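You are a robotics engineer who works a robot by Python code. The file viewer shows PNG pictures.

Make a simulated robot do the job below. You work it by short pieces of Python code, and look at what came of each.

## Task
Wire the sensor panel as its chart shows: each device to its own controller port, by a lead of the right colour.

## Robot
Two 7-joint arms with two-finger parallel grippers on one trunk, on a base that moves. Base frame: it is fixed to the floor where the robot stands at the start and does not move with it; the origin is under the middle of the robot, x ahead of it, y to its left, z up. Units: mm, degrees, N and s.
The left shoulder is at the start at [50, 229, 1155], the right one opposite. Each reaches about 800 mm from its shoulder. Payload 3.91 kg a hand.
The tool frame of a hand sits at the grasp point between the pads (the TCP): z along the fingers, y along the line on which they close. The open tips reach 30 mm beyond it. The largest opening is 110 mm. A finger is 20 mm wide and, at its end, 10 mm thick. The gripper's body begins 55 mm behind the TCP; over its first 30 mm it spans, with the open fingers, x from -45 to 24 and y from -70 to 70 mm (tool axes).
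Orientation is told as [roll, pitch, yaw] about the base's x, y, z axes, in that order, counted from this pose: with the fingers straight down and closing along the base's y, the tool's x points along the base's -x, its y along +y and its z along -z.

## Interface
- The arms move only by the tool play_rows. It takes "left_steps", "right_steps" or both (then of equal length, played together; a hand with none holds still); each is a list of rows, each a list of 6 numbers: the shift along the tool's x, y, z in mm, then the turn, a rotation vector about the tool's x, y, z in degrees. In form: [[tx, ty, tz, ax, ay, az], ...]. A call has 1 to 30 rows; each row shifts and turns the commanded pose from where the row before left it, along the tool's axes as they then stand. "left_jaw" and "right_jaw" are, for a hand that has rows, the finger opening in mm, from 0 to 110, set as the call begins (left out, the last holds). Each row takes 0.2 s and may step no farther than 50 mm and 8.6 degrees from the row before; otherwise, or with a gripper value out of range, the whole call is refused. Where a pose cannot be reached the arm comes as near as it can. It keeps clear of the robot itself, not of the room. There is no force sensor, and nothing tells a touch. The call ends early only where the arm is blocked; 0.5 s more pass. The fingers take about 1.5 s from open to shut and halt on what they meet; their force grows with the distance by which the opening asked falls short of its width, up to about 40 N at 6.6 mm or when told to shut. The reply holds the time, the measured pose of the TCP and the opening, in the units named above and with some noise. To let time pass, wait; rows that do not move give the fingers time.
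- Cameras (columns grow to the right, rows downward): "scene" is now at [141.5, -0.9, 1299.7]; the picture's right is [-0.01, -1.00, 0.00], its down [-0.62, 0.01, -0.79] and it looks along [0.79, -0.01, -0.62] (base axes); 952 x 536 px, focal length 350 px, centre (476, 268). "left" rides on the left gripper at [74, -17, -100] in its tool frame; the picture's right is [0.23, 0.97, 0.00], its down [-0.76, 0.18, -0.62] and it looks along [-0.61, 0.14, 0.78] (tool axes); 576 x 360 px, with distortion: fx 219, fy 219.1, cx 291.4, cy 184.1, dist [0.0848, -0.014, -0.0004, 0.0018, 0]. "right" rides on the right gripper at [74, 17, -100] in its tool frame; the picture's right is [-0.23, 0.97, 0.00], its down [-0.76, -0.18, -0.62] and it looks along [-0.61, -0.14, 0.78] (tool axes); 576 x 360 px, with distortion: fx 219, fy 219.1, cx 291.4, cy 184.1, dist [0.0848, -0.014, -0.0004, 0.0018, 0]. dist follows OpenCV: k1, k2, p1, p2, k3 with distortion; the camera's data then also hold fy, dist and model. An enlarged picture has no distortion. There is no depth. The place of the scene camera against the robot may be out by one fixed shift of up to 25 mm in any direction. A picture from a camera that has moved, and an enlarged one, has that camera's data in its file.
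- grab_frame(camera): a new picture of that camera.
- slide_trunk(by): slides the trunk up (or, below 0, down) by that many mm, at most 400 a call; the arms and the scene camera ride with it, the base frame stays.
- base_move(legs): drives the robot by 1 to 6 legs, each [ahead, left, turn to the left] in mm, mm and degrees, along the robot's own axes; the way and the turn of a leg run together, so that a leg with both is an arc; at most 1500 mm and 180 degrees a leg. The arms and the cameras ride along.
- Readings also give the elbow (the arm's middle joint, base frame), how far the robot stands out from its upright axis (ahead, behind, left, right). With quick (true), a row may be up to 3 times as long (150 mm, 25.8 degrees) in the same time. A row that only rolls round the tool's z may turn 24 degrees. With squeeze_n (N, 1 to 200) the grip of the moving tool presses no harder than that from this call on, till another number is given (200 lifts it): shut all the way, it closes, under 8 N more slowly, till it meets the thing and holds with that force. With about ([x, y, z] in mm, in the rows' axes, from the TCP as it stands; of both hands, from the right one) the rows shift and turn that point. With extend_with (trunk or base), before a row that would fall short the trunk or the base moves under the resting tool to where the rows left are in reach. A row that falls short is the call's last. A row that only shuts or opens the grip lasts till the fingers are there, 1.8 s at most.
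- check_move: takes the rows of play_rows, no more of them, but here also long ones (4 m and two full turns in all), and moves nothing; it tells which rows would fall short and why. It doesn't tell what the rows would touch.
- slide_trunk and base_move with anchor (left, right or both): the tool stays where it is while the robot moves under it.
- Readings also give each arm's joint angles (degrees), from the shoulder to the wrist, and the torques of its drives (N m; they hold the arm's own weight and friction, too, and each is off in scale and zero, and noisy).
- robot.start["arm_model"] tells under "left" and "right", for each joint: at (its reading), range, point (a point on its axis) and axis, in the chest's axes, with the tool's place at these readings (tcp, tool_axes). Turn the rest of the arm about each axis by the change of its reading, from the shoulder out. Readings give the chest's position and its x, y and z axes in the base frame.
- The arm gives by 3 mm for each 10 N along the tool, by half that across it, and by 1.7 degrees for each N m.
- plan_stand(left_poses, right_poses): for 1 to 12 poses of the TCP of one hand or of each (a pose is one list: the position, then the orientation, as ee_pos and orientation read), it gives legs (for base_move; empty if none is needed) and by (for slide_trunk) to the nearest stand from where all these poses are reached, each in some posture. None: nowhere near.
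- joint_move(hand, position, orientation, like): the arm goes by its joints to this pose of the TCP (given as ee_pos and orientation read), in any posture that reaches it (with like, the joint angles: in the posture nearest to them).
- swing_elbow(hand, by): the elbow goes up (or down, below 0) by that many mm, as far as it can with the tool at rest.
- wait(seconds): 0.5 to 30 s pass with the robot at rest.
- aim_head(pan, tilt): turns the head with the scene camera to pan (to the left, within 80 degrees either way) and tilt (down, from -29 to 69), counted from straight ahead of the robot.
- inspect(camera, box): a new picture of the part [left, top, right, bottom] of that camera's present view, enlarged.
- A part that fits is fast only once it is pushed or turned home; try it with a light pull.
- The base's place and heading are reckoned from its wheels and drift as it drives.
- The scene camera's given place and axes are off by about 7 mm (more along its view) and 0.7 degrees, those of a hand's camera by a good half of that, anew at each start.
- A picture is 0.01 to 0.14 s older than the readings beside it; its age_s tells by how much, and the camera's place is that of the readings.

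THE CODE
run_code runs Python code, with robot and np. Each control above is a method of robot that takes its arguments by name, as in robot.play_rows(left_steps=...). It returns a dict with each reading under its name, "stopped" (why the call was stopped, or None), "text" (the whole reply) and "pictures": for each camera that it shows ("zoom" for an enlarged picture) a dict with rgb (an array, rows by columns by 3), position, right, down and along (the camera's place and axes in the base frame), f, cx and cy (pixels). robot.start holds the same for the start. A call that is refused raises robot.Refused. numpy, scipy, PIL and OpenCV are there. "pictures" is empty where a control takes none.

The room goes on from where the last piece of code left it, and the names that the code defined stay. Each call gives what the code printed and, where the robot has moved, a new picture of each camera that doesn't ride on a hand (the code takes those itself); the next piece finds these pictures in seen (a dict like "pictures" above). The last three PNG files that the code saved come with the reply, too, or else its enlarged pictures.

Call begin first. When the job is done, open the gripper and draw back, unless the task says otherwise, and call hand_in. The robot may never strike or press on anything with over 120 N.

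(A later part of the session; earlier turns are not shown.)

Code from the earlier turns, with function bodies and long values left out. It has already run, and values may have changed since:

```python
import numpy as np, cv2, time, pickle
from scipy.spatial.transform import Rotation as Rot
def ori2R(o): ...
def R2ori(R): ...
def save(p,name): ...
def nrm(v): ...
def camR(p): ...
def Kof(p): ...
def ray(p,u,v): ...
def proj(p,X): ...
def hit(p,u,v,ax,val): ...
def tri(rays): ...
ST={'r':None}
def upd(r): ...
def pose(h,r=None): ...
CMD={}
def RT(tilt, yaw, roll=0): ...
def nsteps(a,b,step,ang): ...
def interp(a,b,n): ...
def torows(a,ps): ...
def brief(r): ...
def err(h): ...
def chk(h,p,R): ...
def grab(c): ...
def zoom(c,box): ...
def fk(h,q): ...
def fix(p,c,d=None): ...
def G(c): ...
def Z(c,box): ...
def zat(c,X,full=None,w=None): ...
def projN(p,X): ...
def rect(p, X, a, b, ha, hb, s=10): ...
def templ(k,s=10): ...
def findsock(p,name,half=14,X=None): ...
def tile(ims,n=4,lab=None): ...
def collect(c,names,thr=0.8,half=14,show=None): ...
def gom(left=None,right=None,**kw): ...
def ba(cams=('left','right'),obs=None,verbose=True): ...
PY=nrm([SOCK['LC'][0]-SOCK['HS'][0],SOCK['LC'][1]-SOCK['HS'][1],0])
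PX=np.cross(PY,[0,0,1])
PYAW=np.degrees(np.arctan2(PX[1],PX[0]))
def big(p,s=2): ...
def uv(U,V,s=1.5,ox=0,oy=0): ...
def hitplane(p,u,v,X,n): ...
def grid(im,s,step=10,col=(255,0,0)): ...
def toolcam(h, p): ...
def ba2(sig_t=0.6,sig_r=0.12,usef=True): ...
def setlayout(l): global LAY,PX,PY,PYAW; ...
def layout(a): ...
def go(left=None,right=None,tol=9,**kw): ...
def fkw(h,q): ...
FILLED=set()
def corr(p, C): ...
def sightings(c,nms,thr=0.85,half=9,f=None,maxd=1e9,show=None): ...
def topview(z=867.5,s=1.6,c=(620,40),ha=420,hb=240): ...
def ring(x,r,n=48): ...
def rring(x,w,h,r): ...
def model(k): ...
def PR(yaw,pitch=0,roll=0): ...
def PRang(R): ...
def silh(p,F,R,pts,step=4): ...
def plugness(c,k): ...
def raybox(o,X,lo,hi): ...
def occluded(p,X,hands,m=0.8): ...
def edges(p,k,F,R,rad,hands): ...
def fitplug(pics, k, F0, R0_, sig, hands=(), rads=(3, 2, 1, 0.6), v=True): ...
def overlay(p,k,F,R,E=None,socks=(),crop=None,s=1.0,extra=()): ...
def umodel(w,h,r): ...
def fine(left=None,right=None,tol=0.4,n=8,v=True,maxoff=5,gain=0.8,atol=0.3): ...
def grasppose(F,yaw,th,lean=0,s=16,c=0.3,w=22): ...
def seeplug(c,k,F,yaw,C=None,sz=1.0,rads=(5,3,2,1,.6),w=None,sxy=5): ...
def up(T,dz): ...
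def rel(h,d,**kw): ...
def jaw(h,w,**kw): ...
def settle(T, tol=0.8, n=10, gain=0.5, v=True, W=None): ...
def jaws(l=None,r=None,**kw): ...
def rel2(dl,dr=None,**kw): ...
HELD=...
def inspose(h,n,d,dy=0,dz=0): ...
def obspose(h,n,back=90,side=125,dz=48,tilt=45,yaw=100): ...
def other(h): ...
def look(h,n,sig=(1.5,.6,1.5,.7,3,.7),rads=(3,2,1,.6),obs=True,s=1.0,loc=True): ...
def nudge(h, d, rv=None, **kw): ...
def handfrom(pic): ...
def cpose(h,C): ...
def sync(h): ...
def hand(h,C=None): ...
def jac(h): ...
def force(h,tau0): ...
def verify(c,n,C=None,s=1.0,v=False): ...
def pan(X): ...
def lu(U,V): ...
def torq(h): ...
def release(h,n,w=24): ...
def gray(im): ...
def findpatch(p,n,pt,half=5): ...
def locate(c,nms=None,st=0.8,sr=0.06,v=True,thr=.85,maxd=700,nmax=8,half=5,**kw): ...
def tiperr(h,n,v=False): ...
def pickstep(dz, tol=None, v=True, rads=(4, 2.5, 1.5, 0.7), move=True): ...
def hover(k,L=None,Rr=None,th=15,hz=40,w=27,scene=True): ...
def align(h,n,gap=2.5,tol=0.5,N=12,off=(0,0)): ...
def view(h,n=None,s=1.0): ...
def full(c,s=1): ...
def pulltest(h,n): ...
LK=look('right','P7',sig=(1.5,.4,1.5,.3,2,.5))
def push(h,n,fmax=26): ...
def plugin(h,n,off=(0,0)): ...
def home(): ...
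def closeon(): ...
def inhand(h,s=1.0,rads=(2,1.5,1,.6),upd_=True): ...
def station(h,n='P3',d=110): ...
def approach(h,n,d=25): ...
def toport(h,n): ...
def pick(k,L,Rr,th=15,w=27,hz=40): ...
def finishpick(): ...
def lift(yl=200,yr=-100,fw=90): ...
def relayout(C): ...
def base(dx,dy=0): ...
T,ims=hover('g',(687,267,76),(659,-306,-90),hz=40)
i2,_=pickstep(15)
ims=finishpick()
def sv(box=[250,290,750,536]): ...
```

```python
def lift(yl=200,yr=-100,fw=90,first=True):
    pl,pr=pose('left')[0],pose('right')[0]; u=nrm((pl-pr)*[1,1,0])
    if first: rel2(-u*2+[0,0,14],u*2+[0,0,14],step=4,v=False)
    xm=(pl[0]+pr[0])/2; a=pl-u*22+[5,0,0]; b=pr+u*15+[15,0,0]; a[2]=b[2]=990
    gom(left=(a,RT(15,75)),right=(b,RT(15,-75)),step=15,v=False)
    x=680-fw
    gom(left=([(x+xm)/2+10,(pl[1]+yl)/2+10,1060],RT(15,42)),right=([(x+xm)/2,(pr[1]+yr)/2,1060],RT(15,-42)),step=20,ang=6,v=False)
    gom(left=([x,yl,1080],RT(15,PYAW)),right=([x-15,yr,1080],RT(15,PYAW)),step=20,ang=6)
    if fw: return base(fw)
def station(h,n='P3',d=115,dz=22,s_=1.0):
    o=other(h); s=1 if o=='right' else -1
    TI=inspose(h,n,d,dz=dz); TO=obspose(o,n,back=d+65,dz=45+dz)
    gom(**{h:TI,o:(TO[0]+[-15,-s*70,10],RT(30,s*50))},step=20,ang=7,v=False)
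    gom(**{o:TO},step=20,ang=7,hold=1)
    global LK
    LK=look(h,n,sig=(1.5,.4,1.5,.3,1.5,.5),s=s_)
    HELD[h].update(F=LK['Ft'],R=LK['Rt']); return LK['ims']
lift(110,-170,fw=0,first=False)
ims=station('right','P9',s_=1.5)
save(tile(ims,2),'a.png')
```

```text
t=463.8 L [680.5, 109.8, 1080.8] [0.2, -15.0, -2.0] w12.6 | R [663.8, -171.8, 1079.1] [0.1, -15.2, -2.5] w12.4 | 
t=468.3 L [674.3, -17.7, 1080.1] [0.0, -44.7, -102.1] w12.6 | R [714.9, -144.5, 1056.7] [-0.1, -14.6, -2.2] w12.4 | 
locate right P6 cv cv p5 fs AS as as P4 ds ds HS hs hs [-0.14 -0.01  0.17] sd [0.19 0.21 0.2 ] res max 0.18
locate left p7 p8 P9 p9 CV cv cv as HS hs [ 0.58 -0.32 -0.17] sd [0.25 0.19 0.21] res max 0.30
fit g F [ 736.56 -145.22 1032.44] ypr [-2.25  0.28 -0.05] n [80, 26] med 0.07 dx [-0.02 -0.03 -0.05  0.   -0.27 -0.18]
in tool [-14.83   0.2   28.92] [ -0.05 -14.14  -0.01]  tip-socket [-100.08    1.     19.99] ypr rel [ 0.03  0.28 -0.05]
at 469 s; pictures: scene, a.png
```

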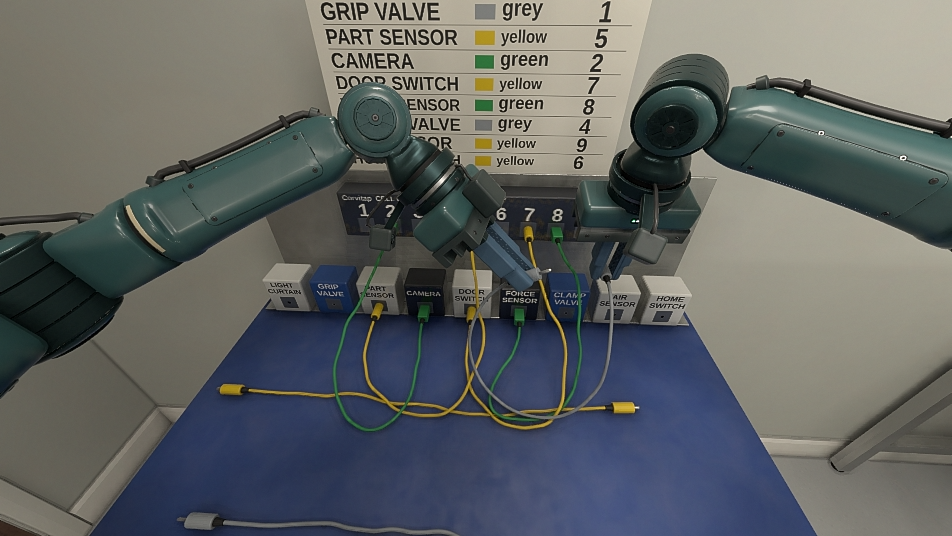

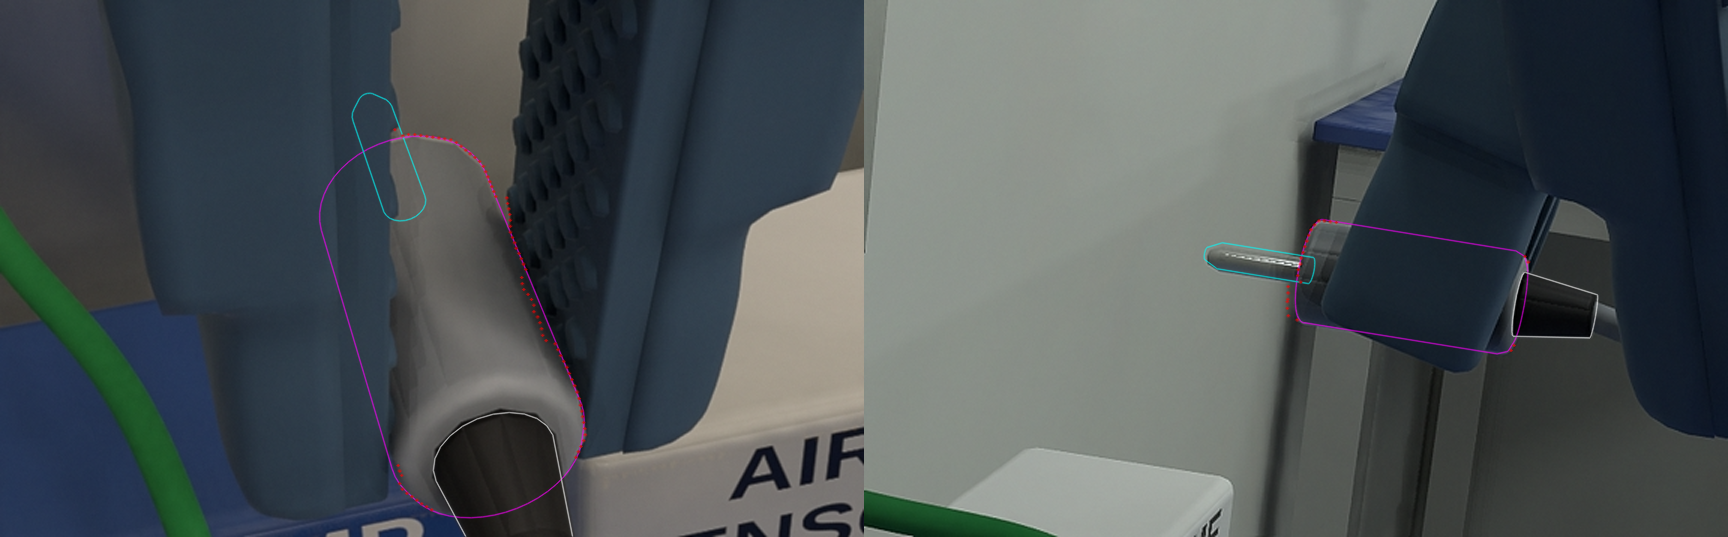

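```python
def wire(im,p,hp,hR,lo,hi,col):
    c=np.array([[x,y,z] for x in (lo[0],hi[0]) for y in (lo[1],hi[1]) for z in (lo[2],hi[2])],float)
    uv=np.round(projN(p,hp+c@hR.T)).astype(int)
    for i in range(8):
        for b in (1,2,4):
            if not i&b: cv2.line(im,tuple(map(int,uv[i])),tuple(map(int,uv[i|b])),col,1,cv2.LINE_AA)
z=Z('scene',[340,130,620,300]); im=z['rgb'].copy(); hp,hR=cpose('left',None)
wire(im,z,hp,hR,(-45,-25,-105),(-24,25,-65),(255,0,0)); wire(im,z,hp,hR,(-24,-62,-105),(24,62,-55),(255,255,0))
save(im,'a.png')
z=G('right'); im=z['rgb'].copy(); save(big({'rgb':im[::-1,::-1]},1.5),'b.png')
```

```text
at 469 s; pictures: a.png, b.png
```

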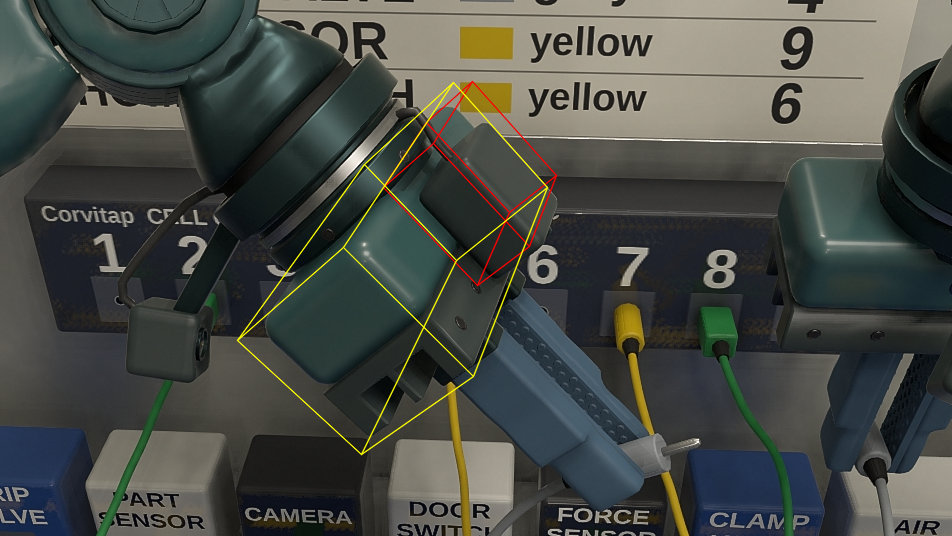

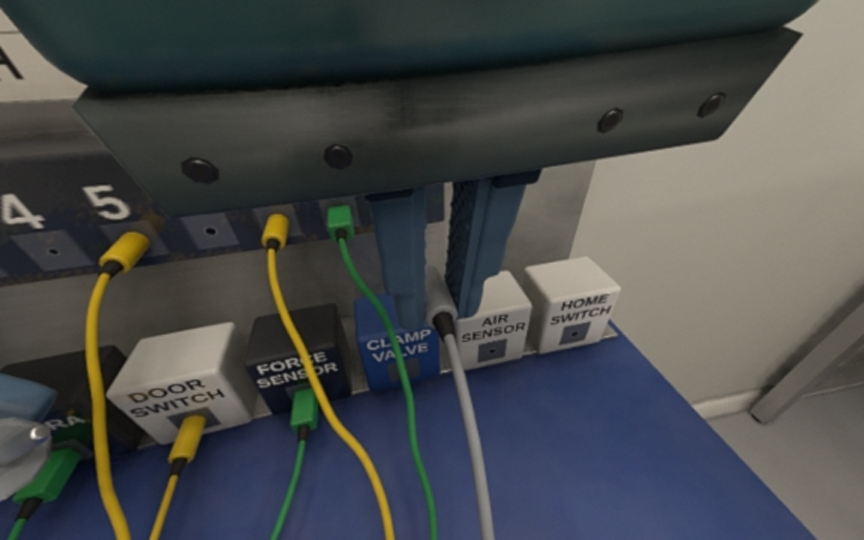

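```python
def setroll(h,roll):
    H=HELD[h]; H['R']=H['R']@Rot.from_euler('x',-roll,degrees=True).as_matrix()
setroll('right',30)
TI=inspose('right','CV',30); print(TI[0],R2ori(TI[1]),chk('right',*TI))
gom(left=([660,30,1070],RT(20,-20)),right=(TI[0]+[-20,-50,120],TI[1]),step=20,ang=6,v=False)
gom(right=(TI[0]+[-10,-35,20],TI[1]),step=15,v=False)
gom(right=TI,step=10,hold=1)
print(tiperr('right','CV',v=True))
save(tile([view('right','CV'),full('right'),full('left')],3),'a.png')
```

```text
[ 739.29 -142.72  908.56] [ 30.77 -12.24  -9.41] every row is in reach
t=475.2 L [659.4, 29.2, 1069.0] [0.0, -20.2, -20.2] w12.6 | R [737.8, -142.2, 909.2] [31.0, -12.2, -9.2] w12.4 | 
locate right fs fs ds ds cam cam [0.14 0.37 0.42] sd [0.36 0.24 0.27] res max 0.03
(array([-18.07,   1.35,   1.04]), array([ 0.34, -0.01,  0.39]))
at 475 s; pictures: scene, a.png
```

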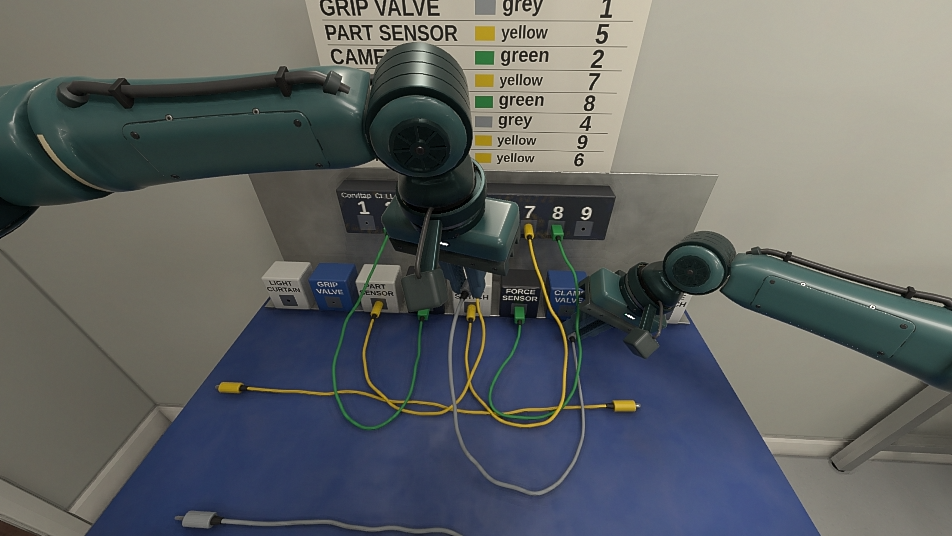

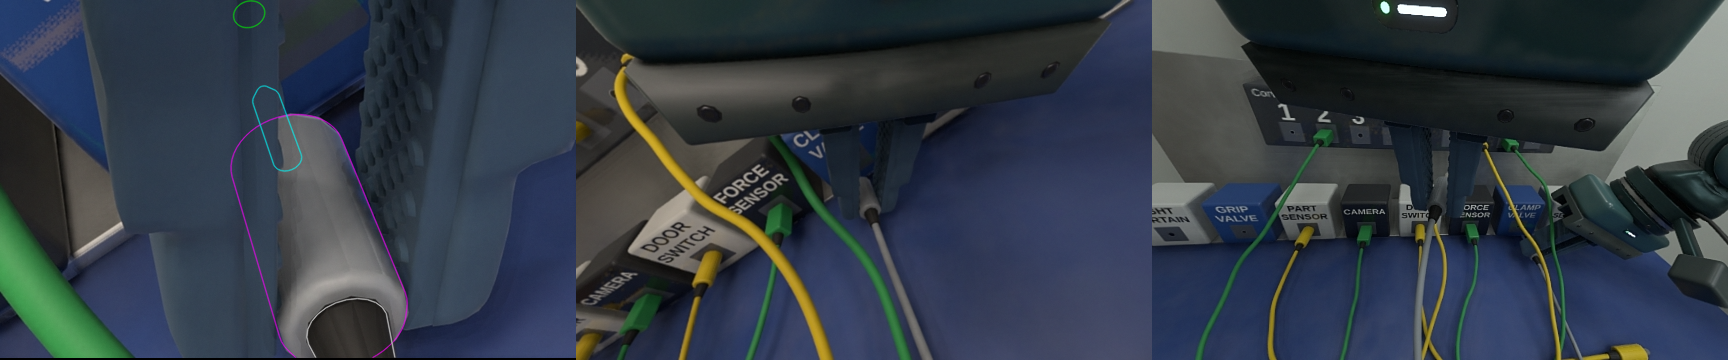

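```python
ok=align('right','CV',tol=.4)
def cross(h,n,c=None,s=1.5):
    c=c or other(h); H=HELD[h]; C=locate(h,v=False,nmax=5); p,R=cpose(h,C); F=p+R@H['F']; Rp=R@H['R']
    Co=locate(c,v=False); z=corr(zat(c,F),Co); return overlay(z,H['k'],F,Rp,None,socks=[n],s=s)
save(tile([view('right','CV',s=1.5),cross('right','CV')],2),'a.png')
```

```text
align 0 [-18.07   1.36   1.04] [ 0.1  -0.01  0.39]
  align 1 [-4.46  0.88  1.63] [0.11 0.05 0.35]
  align 2 [-2.18 -0.98  0.74] [ 0.11 -0.01  0.38]
  align 3 [-2.56  0.15 -0.14] [ 0.11 -0.02  0.31]
at 477 s; pictures: scene, a.png
```

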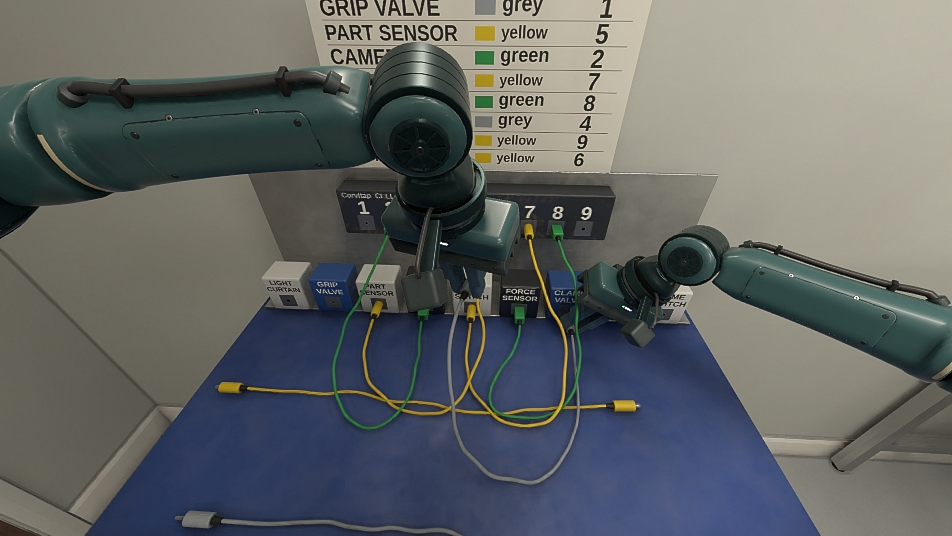

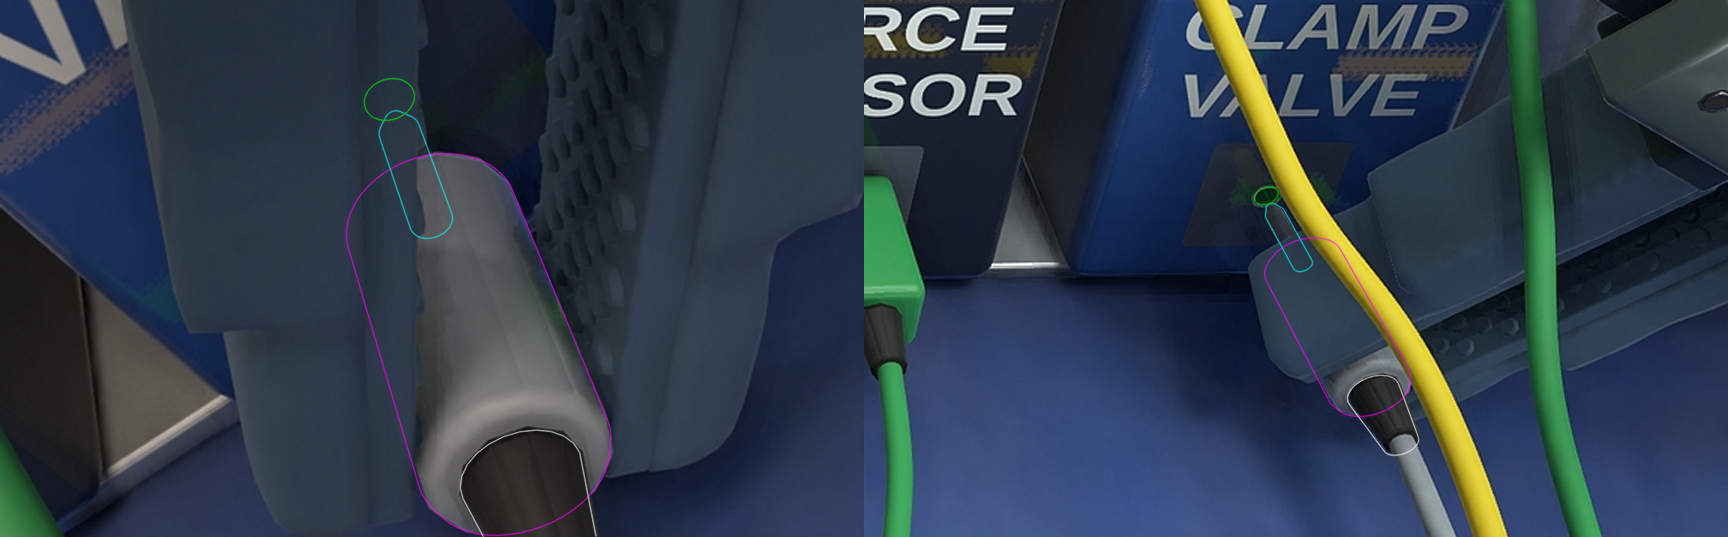

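```python
def release(h,n,w=24):
    jaw(h,w); FILLED.add(n); HELD.pop(h)
    ax=-CMD[h][1][:,2]
    rel(h,ax*20-PX*3,step=6,v=False)
    rel(h,-PX*40+[0,0,30]+PY*(ax@PY)*40,step=15,hold=1)
ok=push('right','CV'); ims=[inhand('right',upd_=False),cross('right','CV',s=1)]
if ok: release('right','CV'); ims+=[verify('right','CV'),verify('left','CV')]
print(ok); save(tile(ims,2),'a.png')
```

```text
push cmd 0.4 [-0.23 -0.88  0.83] F [-0.  0.  0.]
  push cmd 3.4 [ 2.23 -0.29  0.61] F [ 0. -1.  1.]
  push cmd 6.4 [ 3.87 -0.42  0.71] F [ 2. -1.  1.]
  push cmd 9.4 [7.78 0.16 0.35] F [ 2. -0.  1.]
  push cmd 12.4 [9.66 0.4  0.13] F [ 6.  1. -1.]
  push cmd 14.4 [11.78  0.06  0.34] F [7. 0. 0.]
   weak fix (3, array([0.43, 0.48, 0.32]), np.float64(0.05241985000160148))
  push cmd 16.4 [13.24  0.15  0.41] F [6. 1. 1.]
   weak fix (3, array([0.43, 0.48, 0.32]), np.float64(0.06869929912819156))
  push cmd 18.4 [13.94  0.16  0.18] F [8. 2. 1.]
   weak fix (2, array([0.58, 0.63, 0.39]), np.float64(0.12428878354218212))
  push cmd 20.4 [14.23  0.57  0.05] F [11.  2.  1.]
   weak fix (3, array([0.43, 0.48, 0.32]), np.float64(0.08982692060141848))
  pull 2.5 [14.01  0.25  0.19] [-3.  -0.2  2.2]
 inhand right was [-14.83   0.2   28.92] now [-14.84   0.29  28.88] [  0.07 -14.13 -29.98] 80
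t=489.5 L [659.7, 29.5, 1069.1] [0.0, -20.1, -20.1] w12.6 | R [722.0, -173.1, 958.1] [31.0, -12.4, -9.0] w23.2 | 
verify right CV front face - socket [0.21 0.21 0.12] 53
verify left CV front face - socket [-0.07 -0.37  0.22] 67
True
at 489 s; pictures: scene, a.png
```

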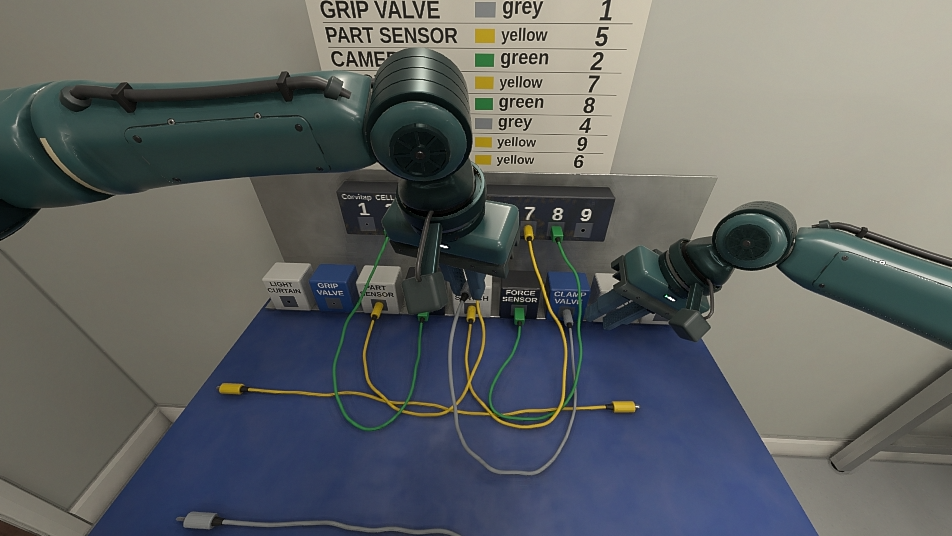

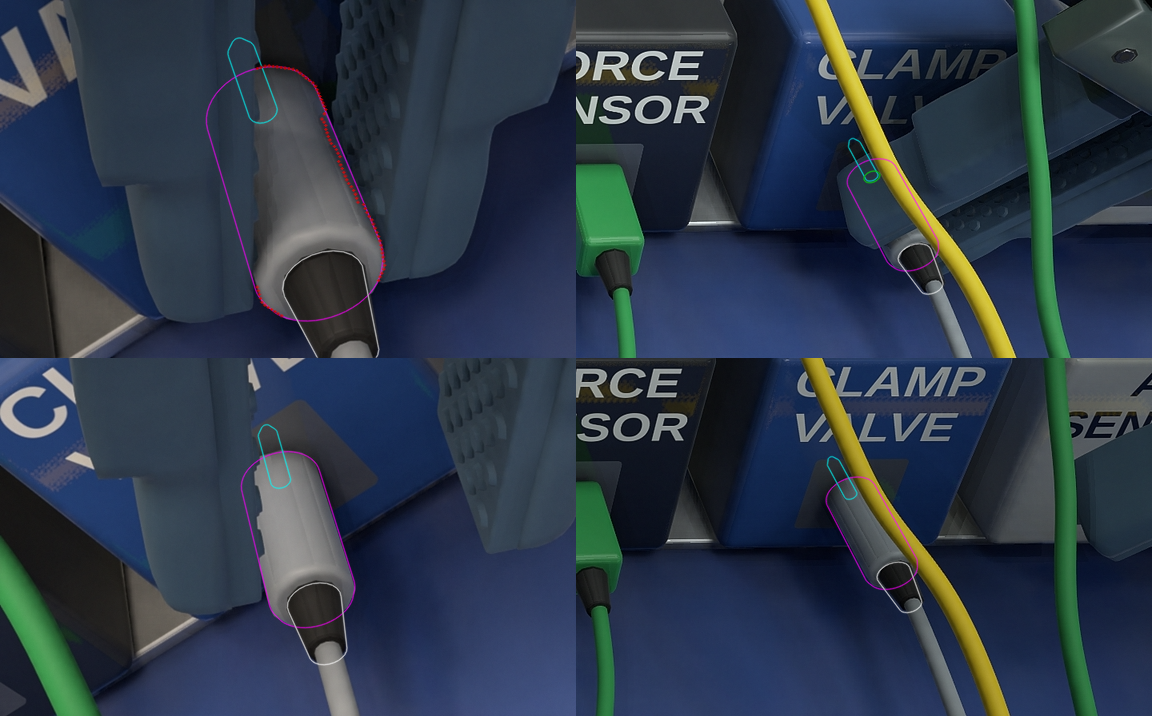

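```python
gom(right=([700,-210,1070],RT(20,10)),step=20,v=False)
gom(left=([690,70,1065],RT(15,PYAW)),step=20,v=False)
def toport(h,n,s_=1.0,dz=45):
    o=other(h); s=1 if o=='left' else -1
    TI=inspose(h,n,45); TO=obspose(o,n,dz=dz,back=107)
    a,b=chk(h,*TI),chk(o,*TO)
    if 'short' in a+b: print(a,b)
    gom(**{o:(TO[0]+[-50,s*60,15],RT(30,-s*50))},step=20,ang=7,v=False,**{o[0]+'j':10})
    gom(**{o:TO,h:(TI[0]+[-45,0,25],TI[1])},step=20,ang=7,v=False)
    gom(**{h:TI},step=15,ang=6,hold=1)
    global LK
    LK=look(h,n,sig=(1.5,.4,1.5,.3,1.5,.5),s=s_)
    HELD[h].update(F=LK['Ft'],R=LK['Rt']); return LK['ims']
ims=toport('left','P4',1.5)
save(tile(ims,2),'a.png')
```

```text
t=497.3 L [790.6, 71.5, 1034.8] [0.1, -14.9, -2.5] w12.6 | R [745.6, -51.5, 1056.9] [0.1, -45.1, 97.7] w10.3 | 
locate left P6 P1 ds ds cam fs fs ps ps cv GV gv gv [-0.5  -0.22  0.51] sd [0.15 0.15 0.12] res max 0.15
locate right p7 P6 p5 p4 P3 p3 p2 p1 [-0.85  0.87  0.47] sd [0.35 0.3  0.24] res max 0.32
fit g F [ 814.43   71.16 1011.13] ypr [-2.13  0.38 -0.  ] n [66, 30] med 0.10 dx [-0.17 -0.01 -0.31 -0.   -0.59  0.2 ]
in tool [-16.13   0.05  29.72] [  0.29 -14.34   0.07]  tip-socket [-30.87   0.34  -1.29] ypr rel [ 0.15  0.38 -0.  ]
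at 497 s; pictures: scene, a.png
```

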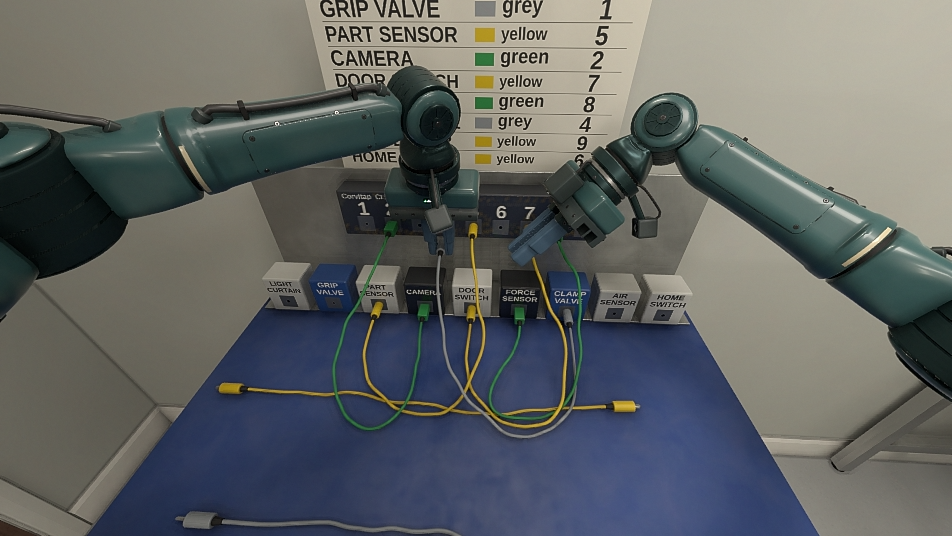

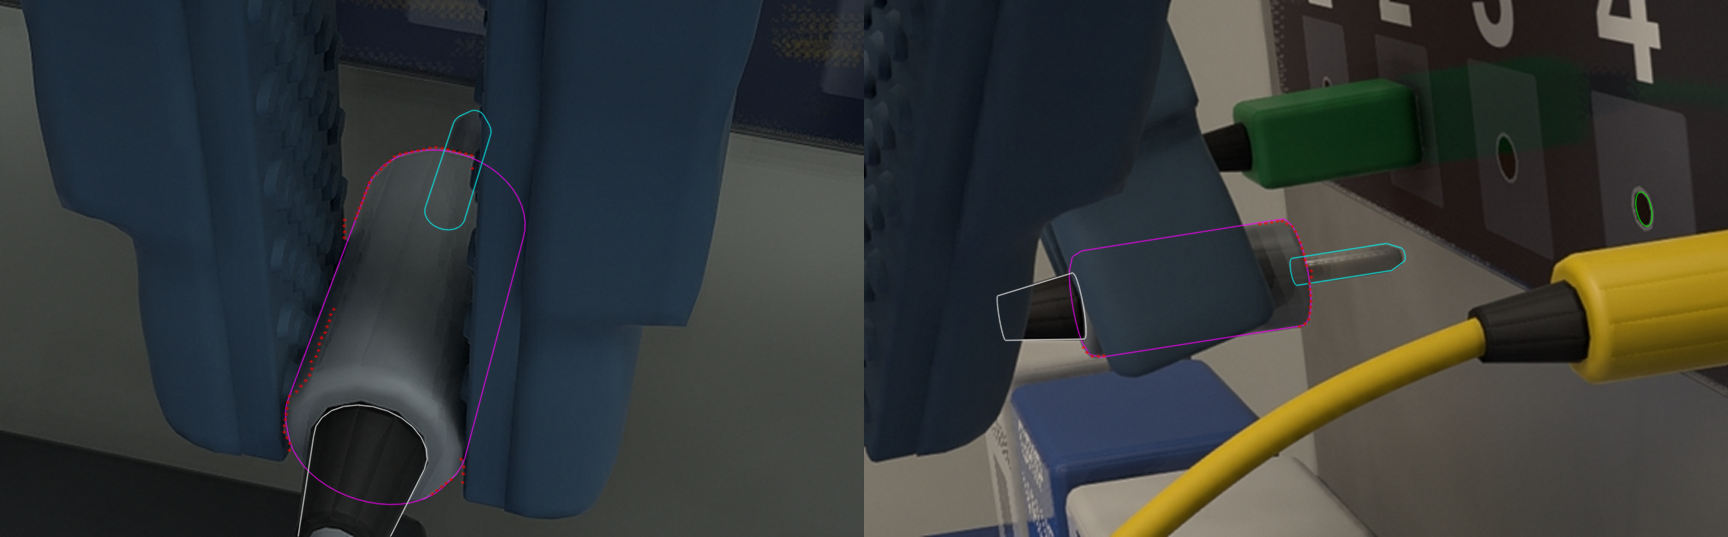

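```python
ok,ims=plugin('left','P4')
if ok: ims.append(verify('right','P4'))
save(tile(ims,2),'a.png')
```

```text
align 0 [-30.85   0.34  -1.31] [-0.   -0.37  0.15]
  align 1 [-7.27 -0.17 -0.18] [-0.   -0.35  0.71]
  align 2 [-3.26 -0.69  0.61] [-0.01 -0.37  0.2 ]
  align 3 [-3.09  0.32  0.3 ] [ 0.   -0.36  0.22]
  push cmd -0.1 [0.65 0.47 0.99] F [-0. -0.  1.]
  push cmd 2.9 [3.67 0.09 0.11] F [2. 0. 0.]
  push cmd 5.9 [6.67 0.07 0.11] F [3. 0. 0.]
  push cmd 8.9 [7.83 0.09 0.11] F [ 4. -0. -1.]
  push cmd 11.9 [9.26 0.08 0.08] F [ 8. -1.  1.]
  push cmd 14.9 [12.77  0.09  0.07] F [ 9. -2.  1.]
  push cmd 16.9 [14.22  0.06  0.04] F [ 9. -0.  0.]
  push cmd 18.9 [14.24  0.07  0.01] F [15. -0. -1.]
  pull 3.5 [14.25  0.07  0.13] [-3.6 -2.1  0.4]
 inhand left was [-16.13   0.05  29.72] now [-15.39   0.08  30.28] [  0.54 -14.39   0.13] 67
t=511.8 L [789.1, 72.1, 1086.9] [0.1, -14.6, -2.3] w24.4 | R [746.1, -51.1, 1056.7] [0.0, -45.1, 97.6] w10.3 | 
verify left P4 front face - socket [ 0.38  0.02 -0.01] 91
RESULT P4 True
verify right P4 front face - socket [-0.28  0.09  0.29] 89
at 512 s; pictures: scene, a.png
```

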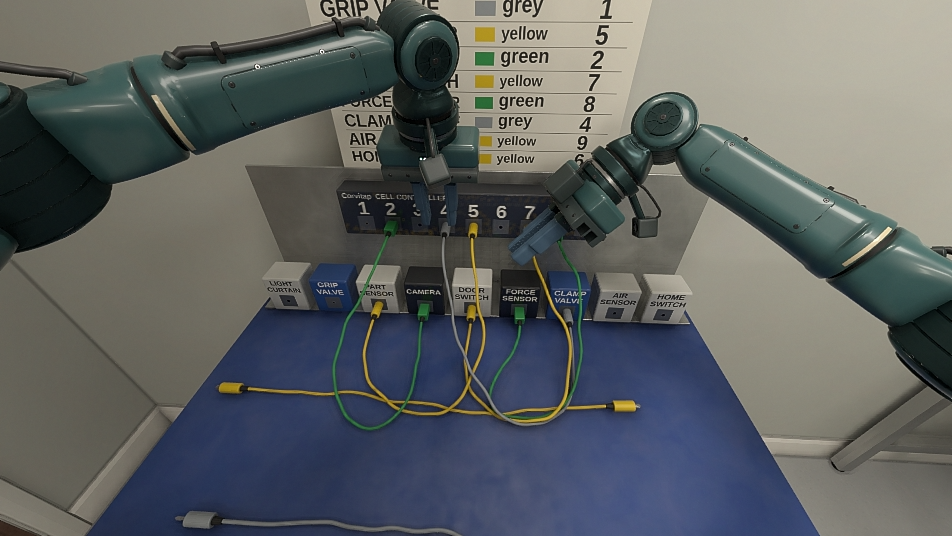

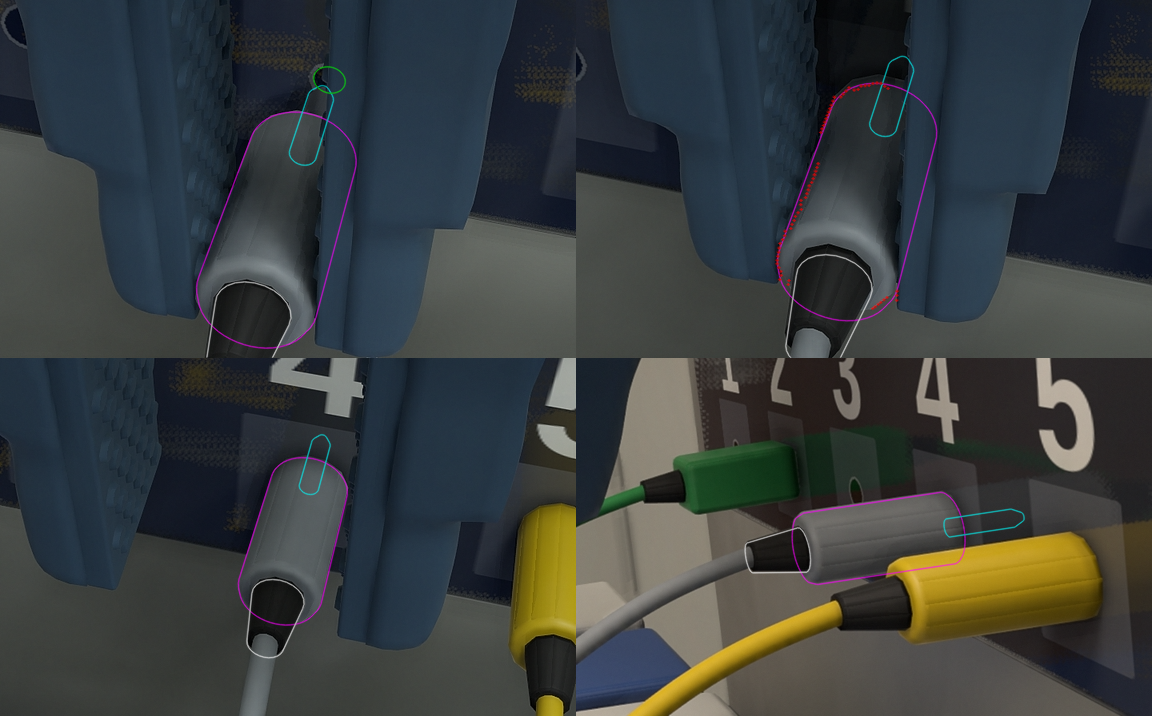

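```python
gom(left=([720,160,1110],RT(20,0)),right=([700,-150,1100],RT(30,50)),step=25,v=False)
home(); C=base(-90)
ims,i2=pick('y',(652,381,88),(631,-197,-91),w=26)
i3,_=pickstep(0)
ims=i3+finishpick()
print(ST['r']['left_joint angles'],ST['r']['right_joint angles'])
rel2([0,-1,14],[0,1,14],step=4,v=False)
rel2([-50,-2,6],[-45,2,6],step=10,v=False)
rel2([-65,0,8],[-55,0,8],step=12,hold=1)
save(tile(ims,2),'a.png')
```

```text
t=519.0 L [570.5, 330.7, 1068.0] [-0.3, -20.0, 0.2] w27.4 | R [570.9, -299.6, 1068.4] [0.0, -20.1, 0.4] w26.3 |  [133.7, 21.9, 0.7] [0.9999, 0.0109, 0.0005]
scene fix (array([-0.02, -0.72, -0.34]), array([ 0.01, -0.03,  0.04]), (21, array([0.51, 0.72, 0.88]), np.float64(0.08486609567193151)))
layout [797.34  27.76 887.52  -2.32]
fit y F [651.73 379.2  867.41] ypr [87.91  0.01 -0.  ] n [72] med 0.02 dx [-1.81  0.22  0.   -0.   -0.01 -0.09]
fit y F [ 631.28 -195.71  867.4 ] ypr [-88.71   0.    -0.  ] n [72] med 0.03 dx [-1.28 -0.3  -0.   -0.   -0.    2.29]
every row is in reach every row is in reach
t=525.0 L [649.9, 358.8, 931.6] [0.0, -15.0, 87.8] w26.2 | R [630.4, -173.1, 931.3] [-0.1, -14.7, -88.7] w26.3 | 
  left F [651.79 378.58 868.18] yaw 88.0 n 126 lm 1 move [  1.09  -2.36 -25.6 ] 0.2
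  right F [ 631.12 -195.26  867.75] yaw -88.9 n 134 lm 3 move [  0.88   2.33 -24.89] 0.3
  left F [652.02 377.62 866.73] yaw 88.0 n 130 lm None move [ -1.61  -0.29 -15.7 ] 0.2
  right F [ 631.8  -196.03  867.25] yaw -88.8 n 138 lm 1 move [ -1.75   0.08 -16.58] 0.3
  left F [652.18 378.68 867.45] yaw 87.9 n 131 lm None move [-0.78  0.65 -0.52] 0.1
  right F [ 631.37 -195.87  867.23] yaw -88.8 n 140 lm None move [-0.7  -0.94  0.22] 0.3
t=528.4 L [652.3, 354.4, 893.6] [0.0, -15.0, 87.8] w12.7 | R [630.6, -170.8, 892.3] [0.0, -14.7, -88.7] w12.5 | 
 inhand left was [-16.41  -0.1   30.29] now [-16.29  -0.14  30.16] [  0.1  -14.76   0.03] 76
 inhand right was [-17.02   0.3   29.59] now [-16.82   0.29  29.25] [ -0.36 -14.44  -0.09] 74
[83.8, 47.1, -95.5, 84.4, 74.5, -88.4, 126.2] [79.9, 34.4, -90.4, 90.3, 73.4, -96.1, 145.6]
t=532.9 L [536.4, 351.5, 920.5] [0.0, -15.0, 87.8] w12.7 | R [529.1, -168.9, 918.0] [0.0, -14.7, -88.7] w12.5 |
at 533 s; pictures: scene, a.png
```

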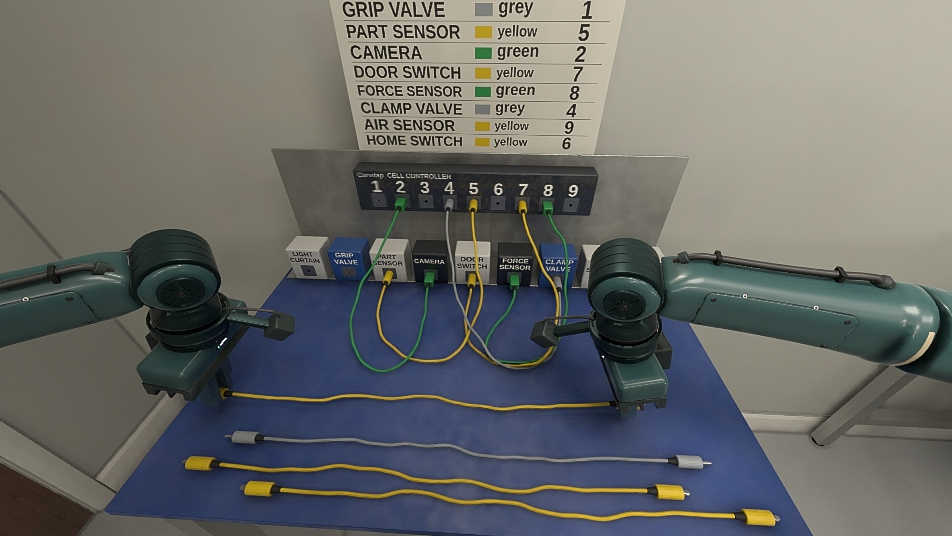

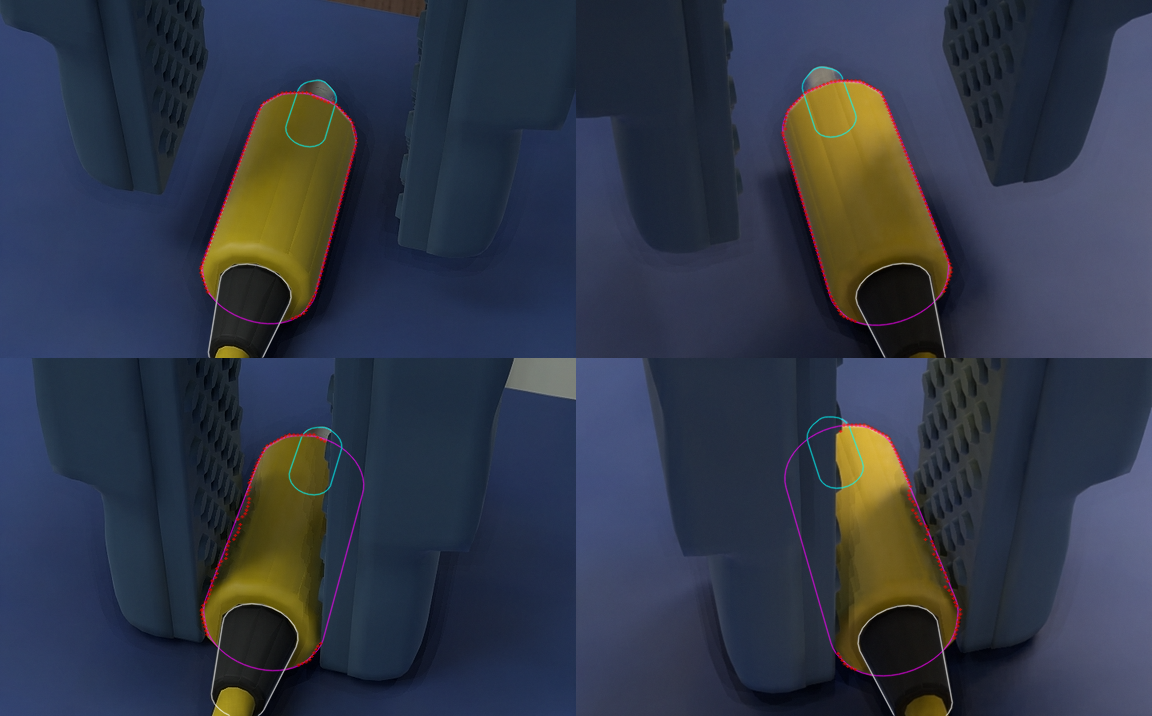

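```python
lift(130,-150,fw=0,first=False) if False else None
pl,pr=pose('left')[0],pose('right')[0]
gom(left=(pl+[10,-30,70],RT(15,75)),right=(pr+[20,5,70],RT(15,-75)),step=15,v=False)
gom(left=([575,250,1060],RT(15,42)),right=([565,-150,1060],RT(15,-42)),step=20,ang=6,v=False)
gom(left=([590,150,1080],RT(15,PYAW)),right=([580,-130,1080],RT(15,PYAW)),step=20,ang=6)
C=base(90,-60)
ims=station('right','P9',s_=1.0)
save(tile(ims,2),'a.png')
```

```text
t=538.7 L [589.7, 151.4, 1081.5] [0.1, -15.3, -2.3] w12.7 | R [578.6, -127.7, 1081.6] [0.1, -15.1, -2.1] w12.5 | 
t=540.2 L [679.3, 90.0, 1082.3] [0.1, -15.3, -2.4] w12.7 | R [667.5, -188.5, 1079.1] [0.1, -15.0, -2.6] w12.5 |  [222.8, -38.4, 0.4] [1.0, 0.0047, -0.0005]
scene fix (array([ 0.47,  0.93, -0.06]), array([-0.01, -0.01, -0.03]), (26, array([0.56, 0.24, 0.59]), np.float64(0.10264924823003191)))
layout [796.77  27.17 887.52  -2.28]
t=546.8 L [673.5, -18.9, 1079.3] [0.1, -44.7, -102.3] w12.7 | R [710.5, -146.5, 1061.1] [0.0, -14.4, -2.2] w12.5 | 
locate right P6 cv cv fs AS as as ds ds HS hs hs [ 0.39  0.72 -0.48] sd [0.21 0.24 0.19] res max 0.11
locate left p7 p8 P9 p9 cv cv as HS hs [ 0.52 -0.13  0.62] sd [0.31 0.23 0.22] res max 0.30
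fit y F [ 734.9  -147.6  1037.34] ypr [-2.16  0.17  0.1 ] n [75, 28] med 0.07 dx [-0.01 -0.09 -0.2   0.01 -0.37  0.32]
in tool [-16.79   0.27  29.35] [ -0.03 -14.07  -0.  ]  tip-socket [-105.86   -1.07   24.85] ypr rel [0.12 0.17 0.1 ]
at 547 s; pictures: scene, a.png
```

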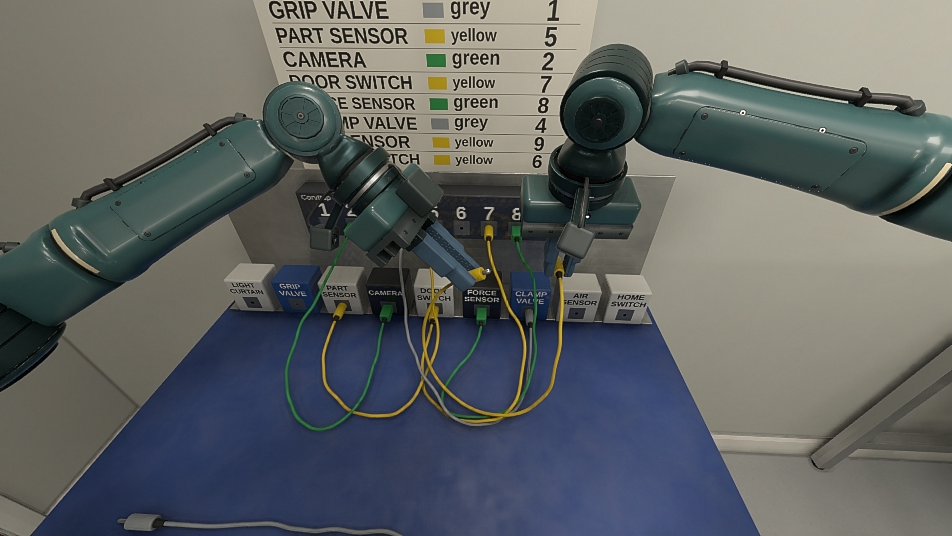

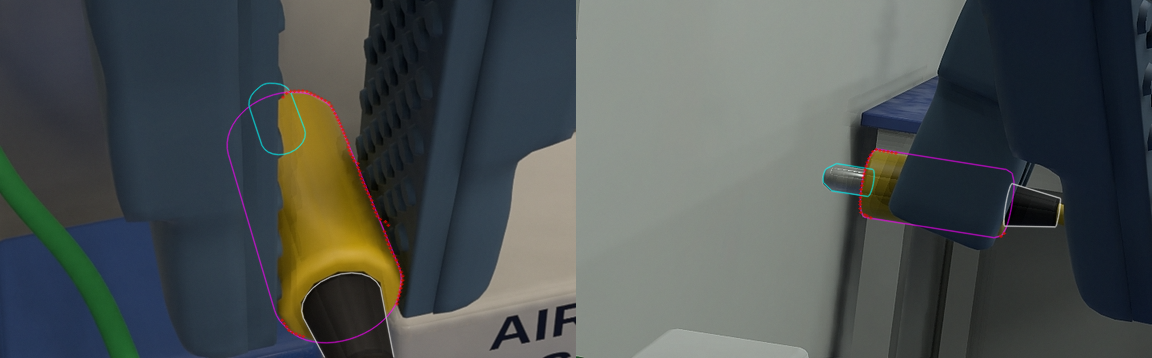

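```python
TI=inspose('right','AS',25)
gom(left=([660,-30,1075],RT(20,-20)),right=(TI[0]+[-25,-5,130],TI[1]),step=20,ang=7,v=False)
approach('right','AS')
ok,ims=plugin('right','AS')
save(tile(ims,3),'a.png')
```

```text
t=552.9 L [660.5, -30.3, 1074.7] [-0.1, -20.1, -20.3] w12.7 | R [739.8, -210.4, 911.7] [0.1, -13.9, -2.0] w12.5 | 
  align 0 [-14.91   0.62  -0.5 ] [0.02 0.18 0.15]
  align 1 [-4.23  0.51  0.49] [0.03 0.25 0.06]
  align 2 [-3.14  0.43  0.38] [0.01 0.23 0.03]
  align 3 [-2.13 -0.22  0.41] [0.03 0.28 0.09]
  push cmd 0.9 [0.62 0.29 0.41] F [ 1.  0. -0.]
  push cmd 3.9 [2.07 0.25 0.45] F [ 4.  0. -0.]
  push cmd 6.9 [3.5  0.27 0.41] F [6. 1. 1.]
  push cmd 9.9 [4.18 0.29 0.39] F [8. 1. 1.]
  push cmd 11.9 [7.03 0.28 0.37] F [ 8.  0. -1.]
  push cmd 13.9 [8.79 0.28 0.34] F [ 8.  1. -0.]
  push cmd 15.9 [8.83 0.27 0.29] F [11.  2. -0.]
  pull 1.5 [8.87 0.27 0.37] [-2.6  1.4  0.2]
 inhand right was [-16.79   0.27  29.35] now [-16.79   0.32  29.21] [  0.04 -13.98   0.02] 75
t=564.8 L [660.1, -30.6, 1075.1] [-0.2, -20.0, -20.3] w12.7 | R [713.9, -208.0, 962.5] [0.0, -14.2, -2.1] w24.7 | 
verify right AS front face - socket [ 0.25 -0.03  0.09] 84
RESULT AS True
at 565 s; pictures: scene, a.png
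```

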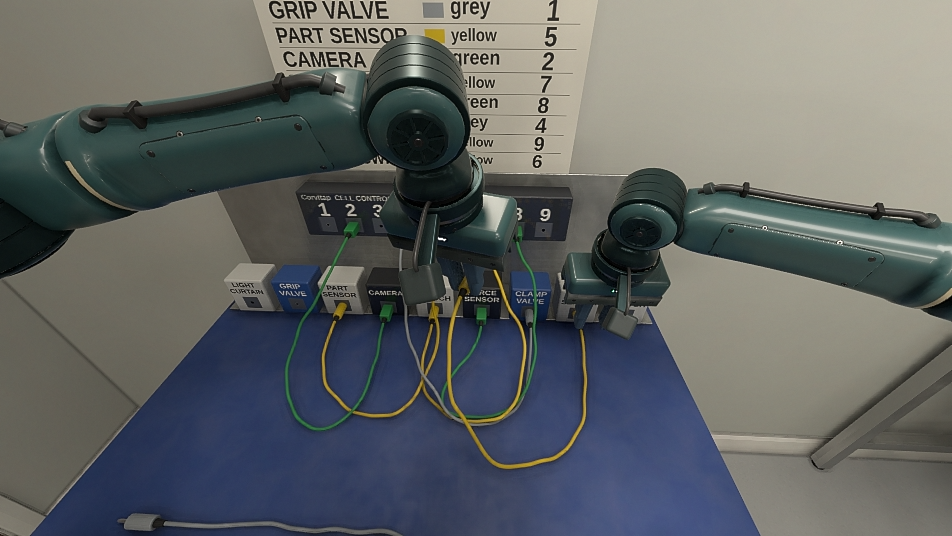

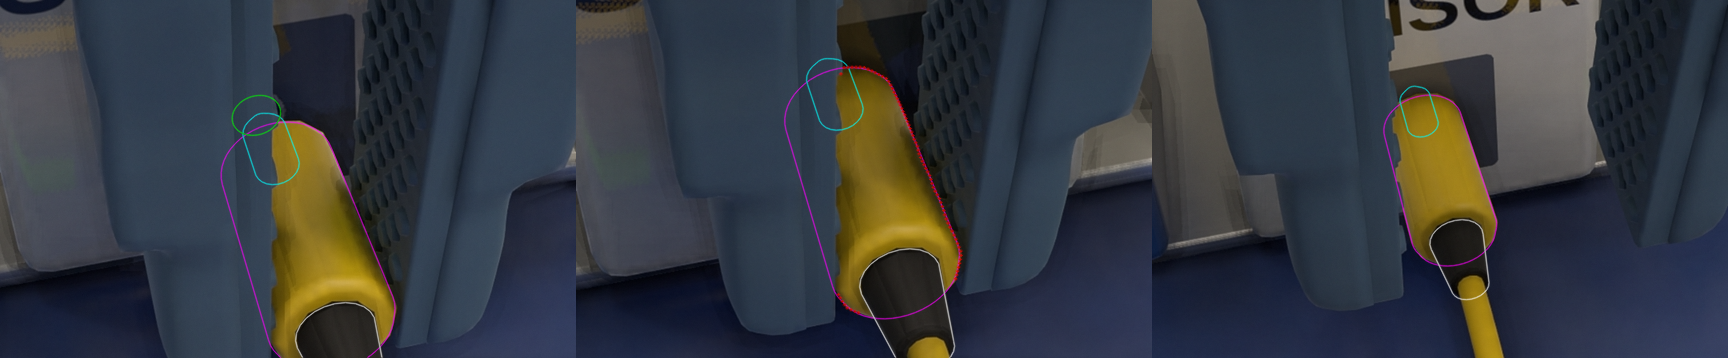

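```python
gom(right=([700,-270,1050],RT(20,10)),step=20,v=False)
setroll('left',-20)
print(chk('left',*inspose('left','P9',-10)))
gom(left=([690,-120,1070],inspose('left','P9',0)[1]),right=([695,-340,1070],RT(30,50)),step=20,v=False)
ims=toport('left','P9',1.2)
print(ST['r']['left_joint angles'], chk('left',*inspose('left','P9',-10)))
save(tile(ims+[full('left',1.2),full('right',1.2)],2),'a.png')
```

```text
every row is in reach
t=572.1 L [780.9, -141.4, 1035.3] [-20.4, -14.2, 2.7] w12.7 | R [736.9, -273.3, 1059.6] [0.0, -44.9, 97.8] w10.3 | 
locate left cv fs fs as as ds ds HS hs hs [0.43 0.27 0.48] sd [0.23 0.23 0.15] res max 0.12
locate right P9 p9 p8 p7 p6 p5 [-0.17 -0.4   2.25] sd [0.39 0.52 0.32] res max 0.27
fit y F [ 805.02 -151.03 1012.35] ypr [-2.32  1.5   0.13] n [79, 62] med 0.06 dx [-0.11 -0.07 -0.28 -0.01 -1.19 -0.07]
in tool [-16.18  -0.23  30.14] [ -0.39 -13.66  19.9 ]  tip-socket [-35.66  -1.73   0.07] ypr rel [-0.04  1.5   0.13]
[89.1, 0.5, -78.9, 64.3, 80.4, -75.2, 63.3] every row is in reach
at 572 s; pictures: scene, a.png
```

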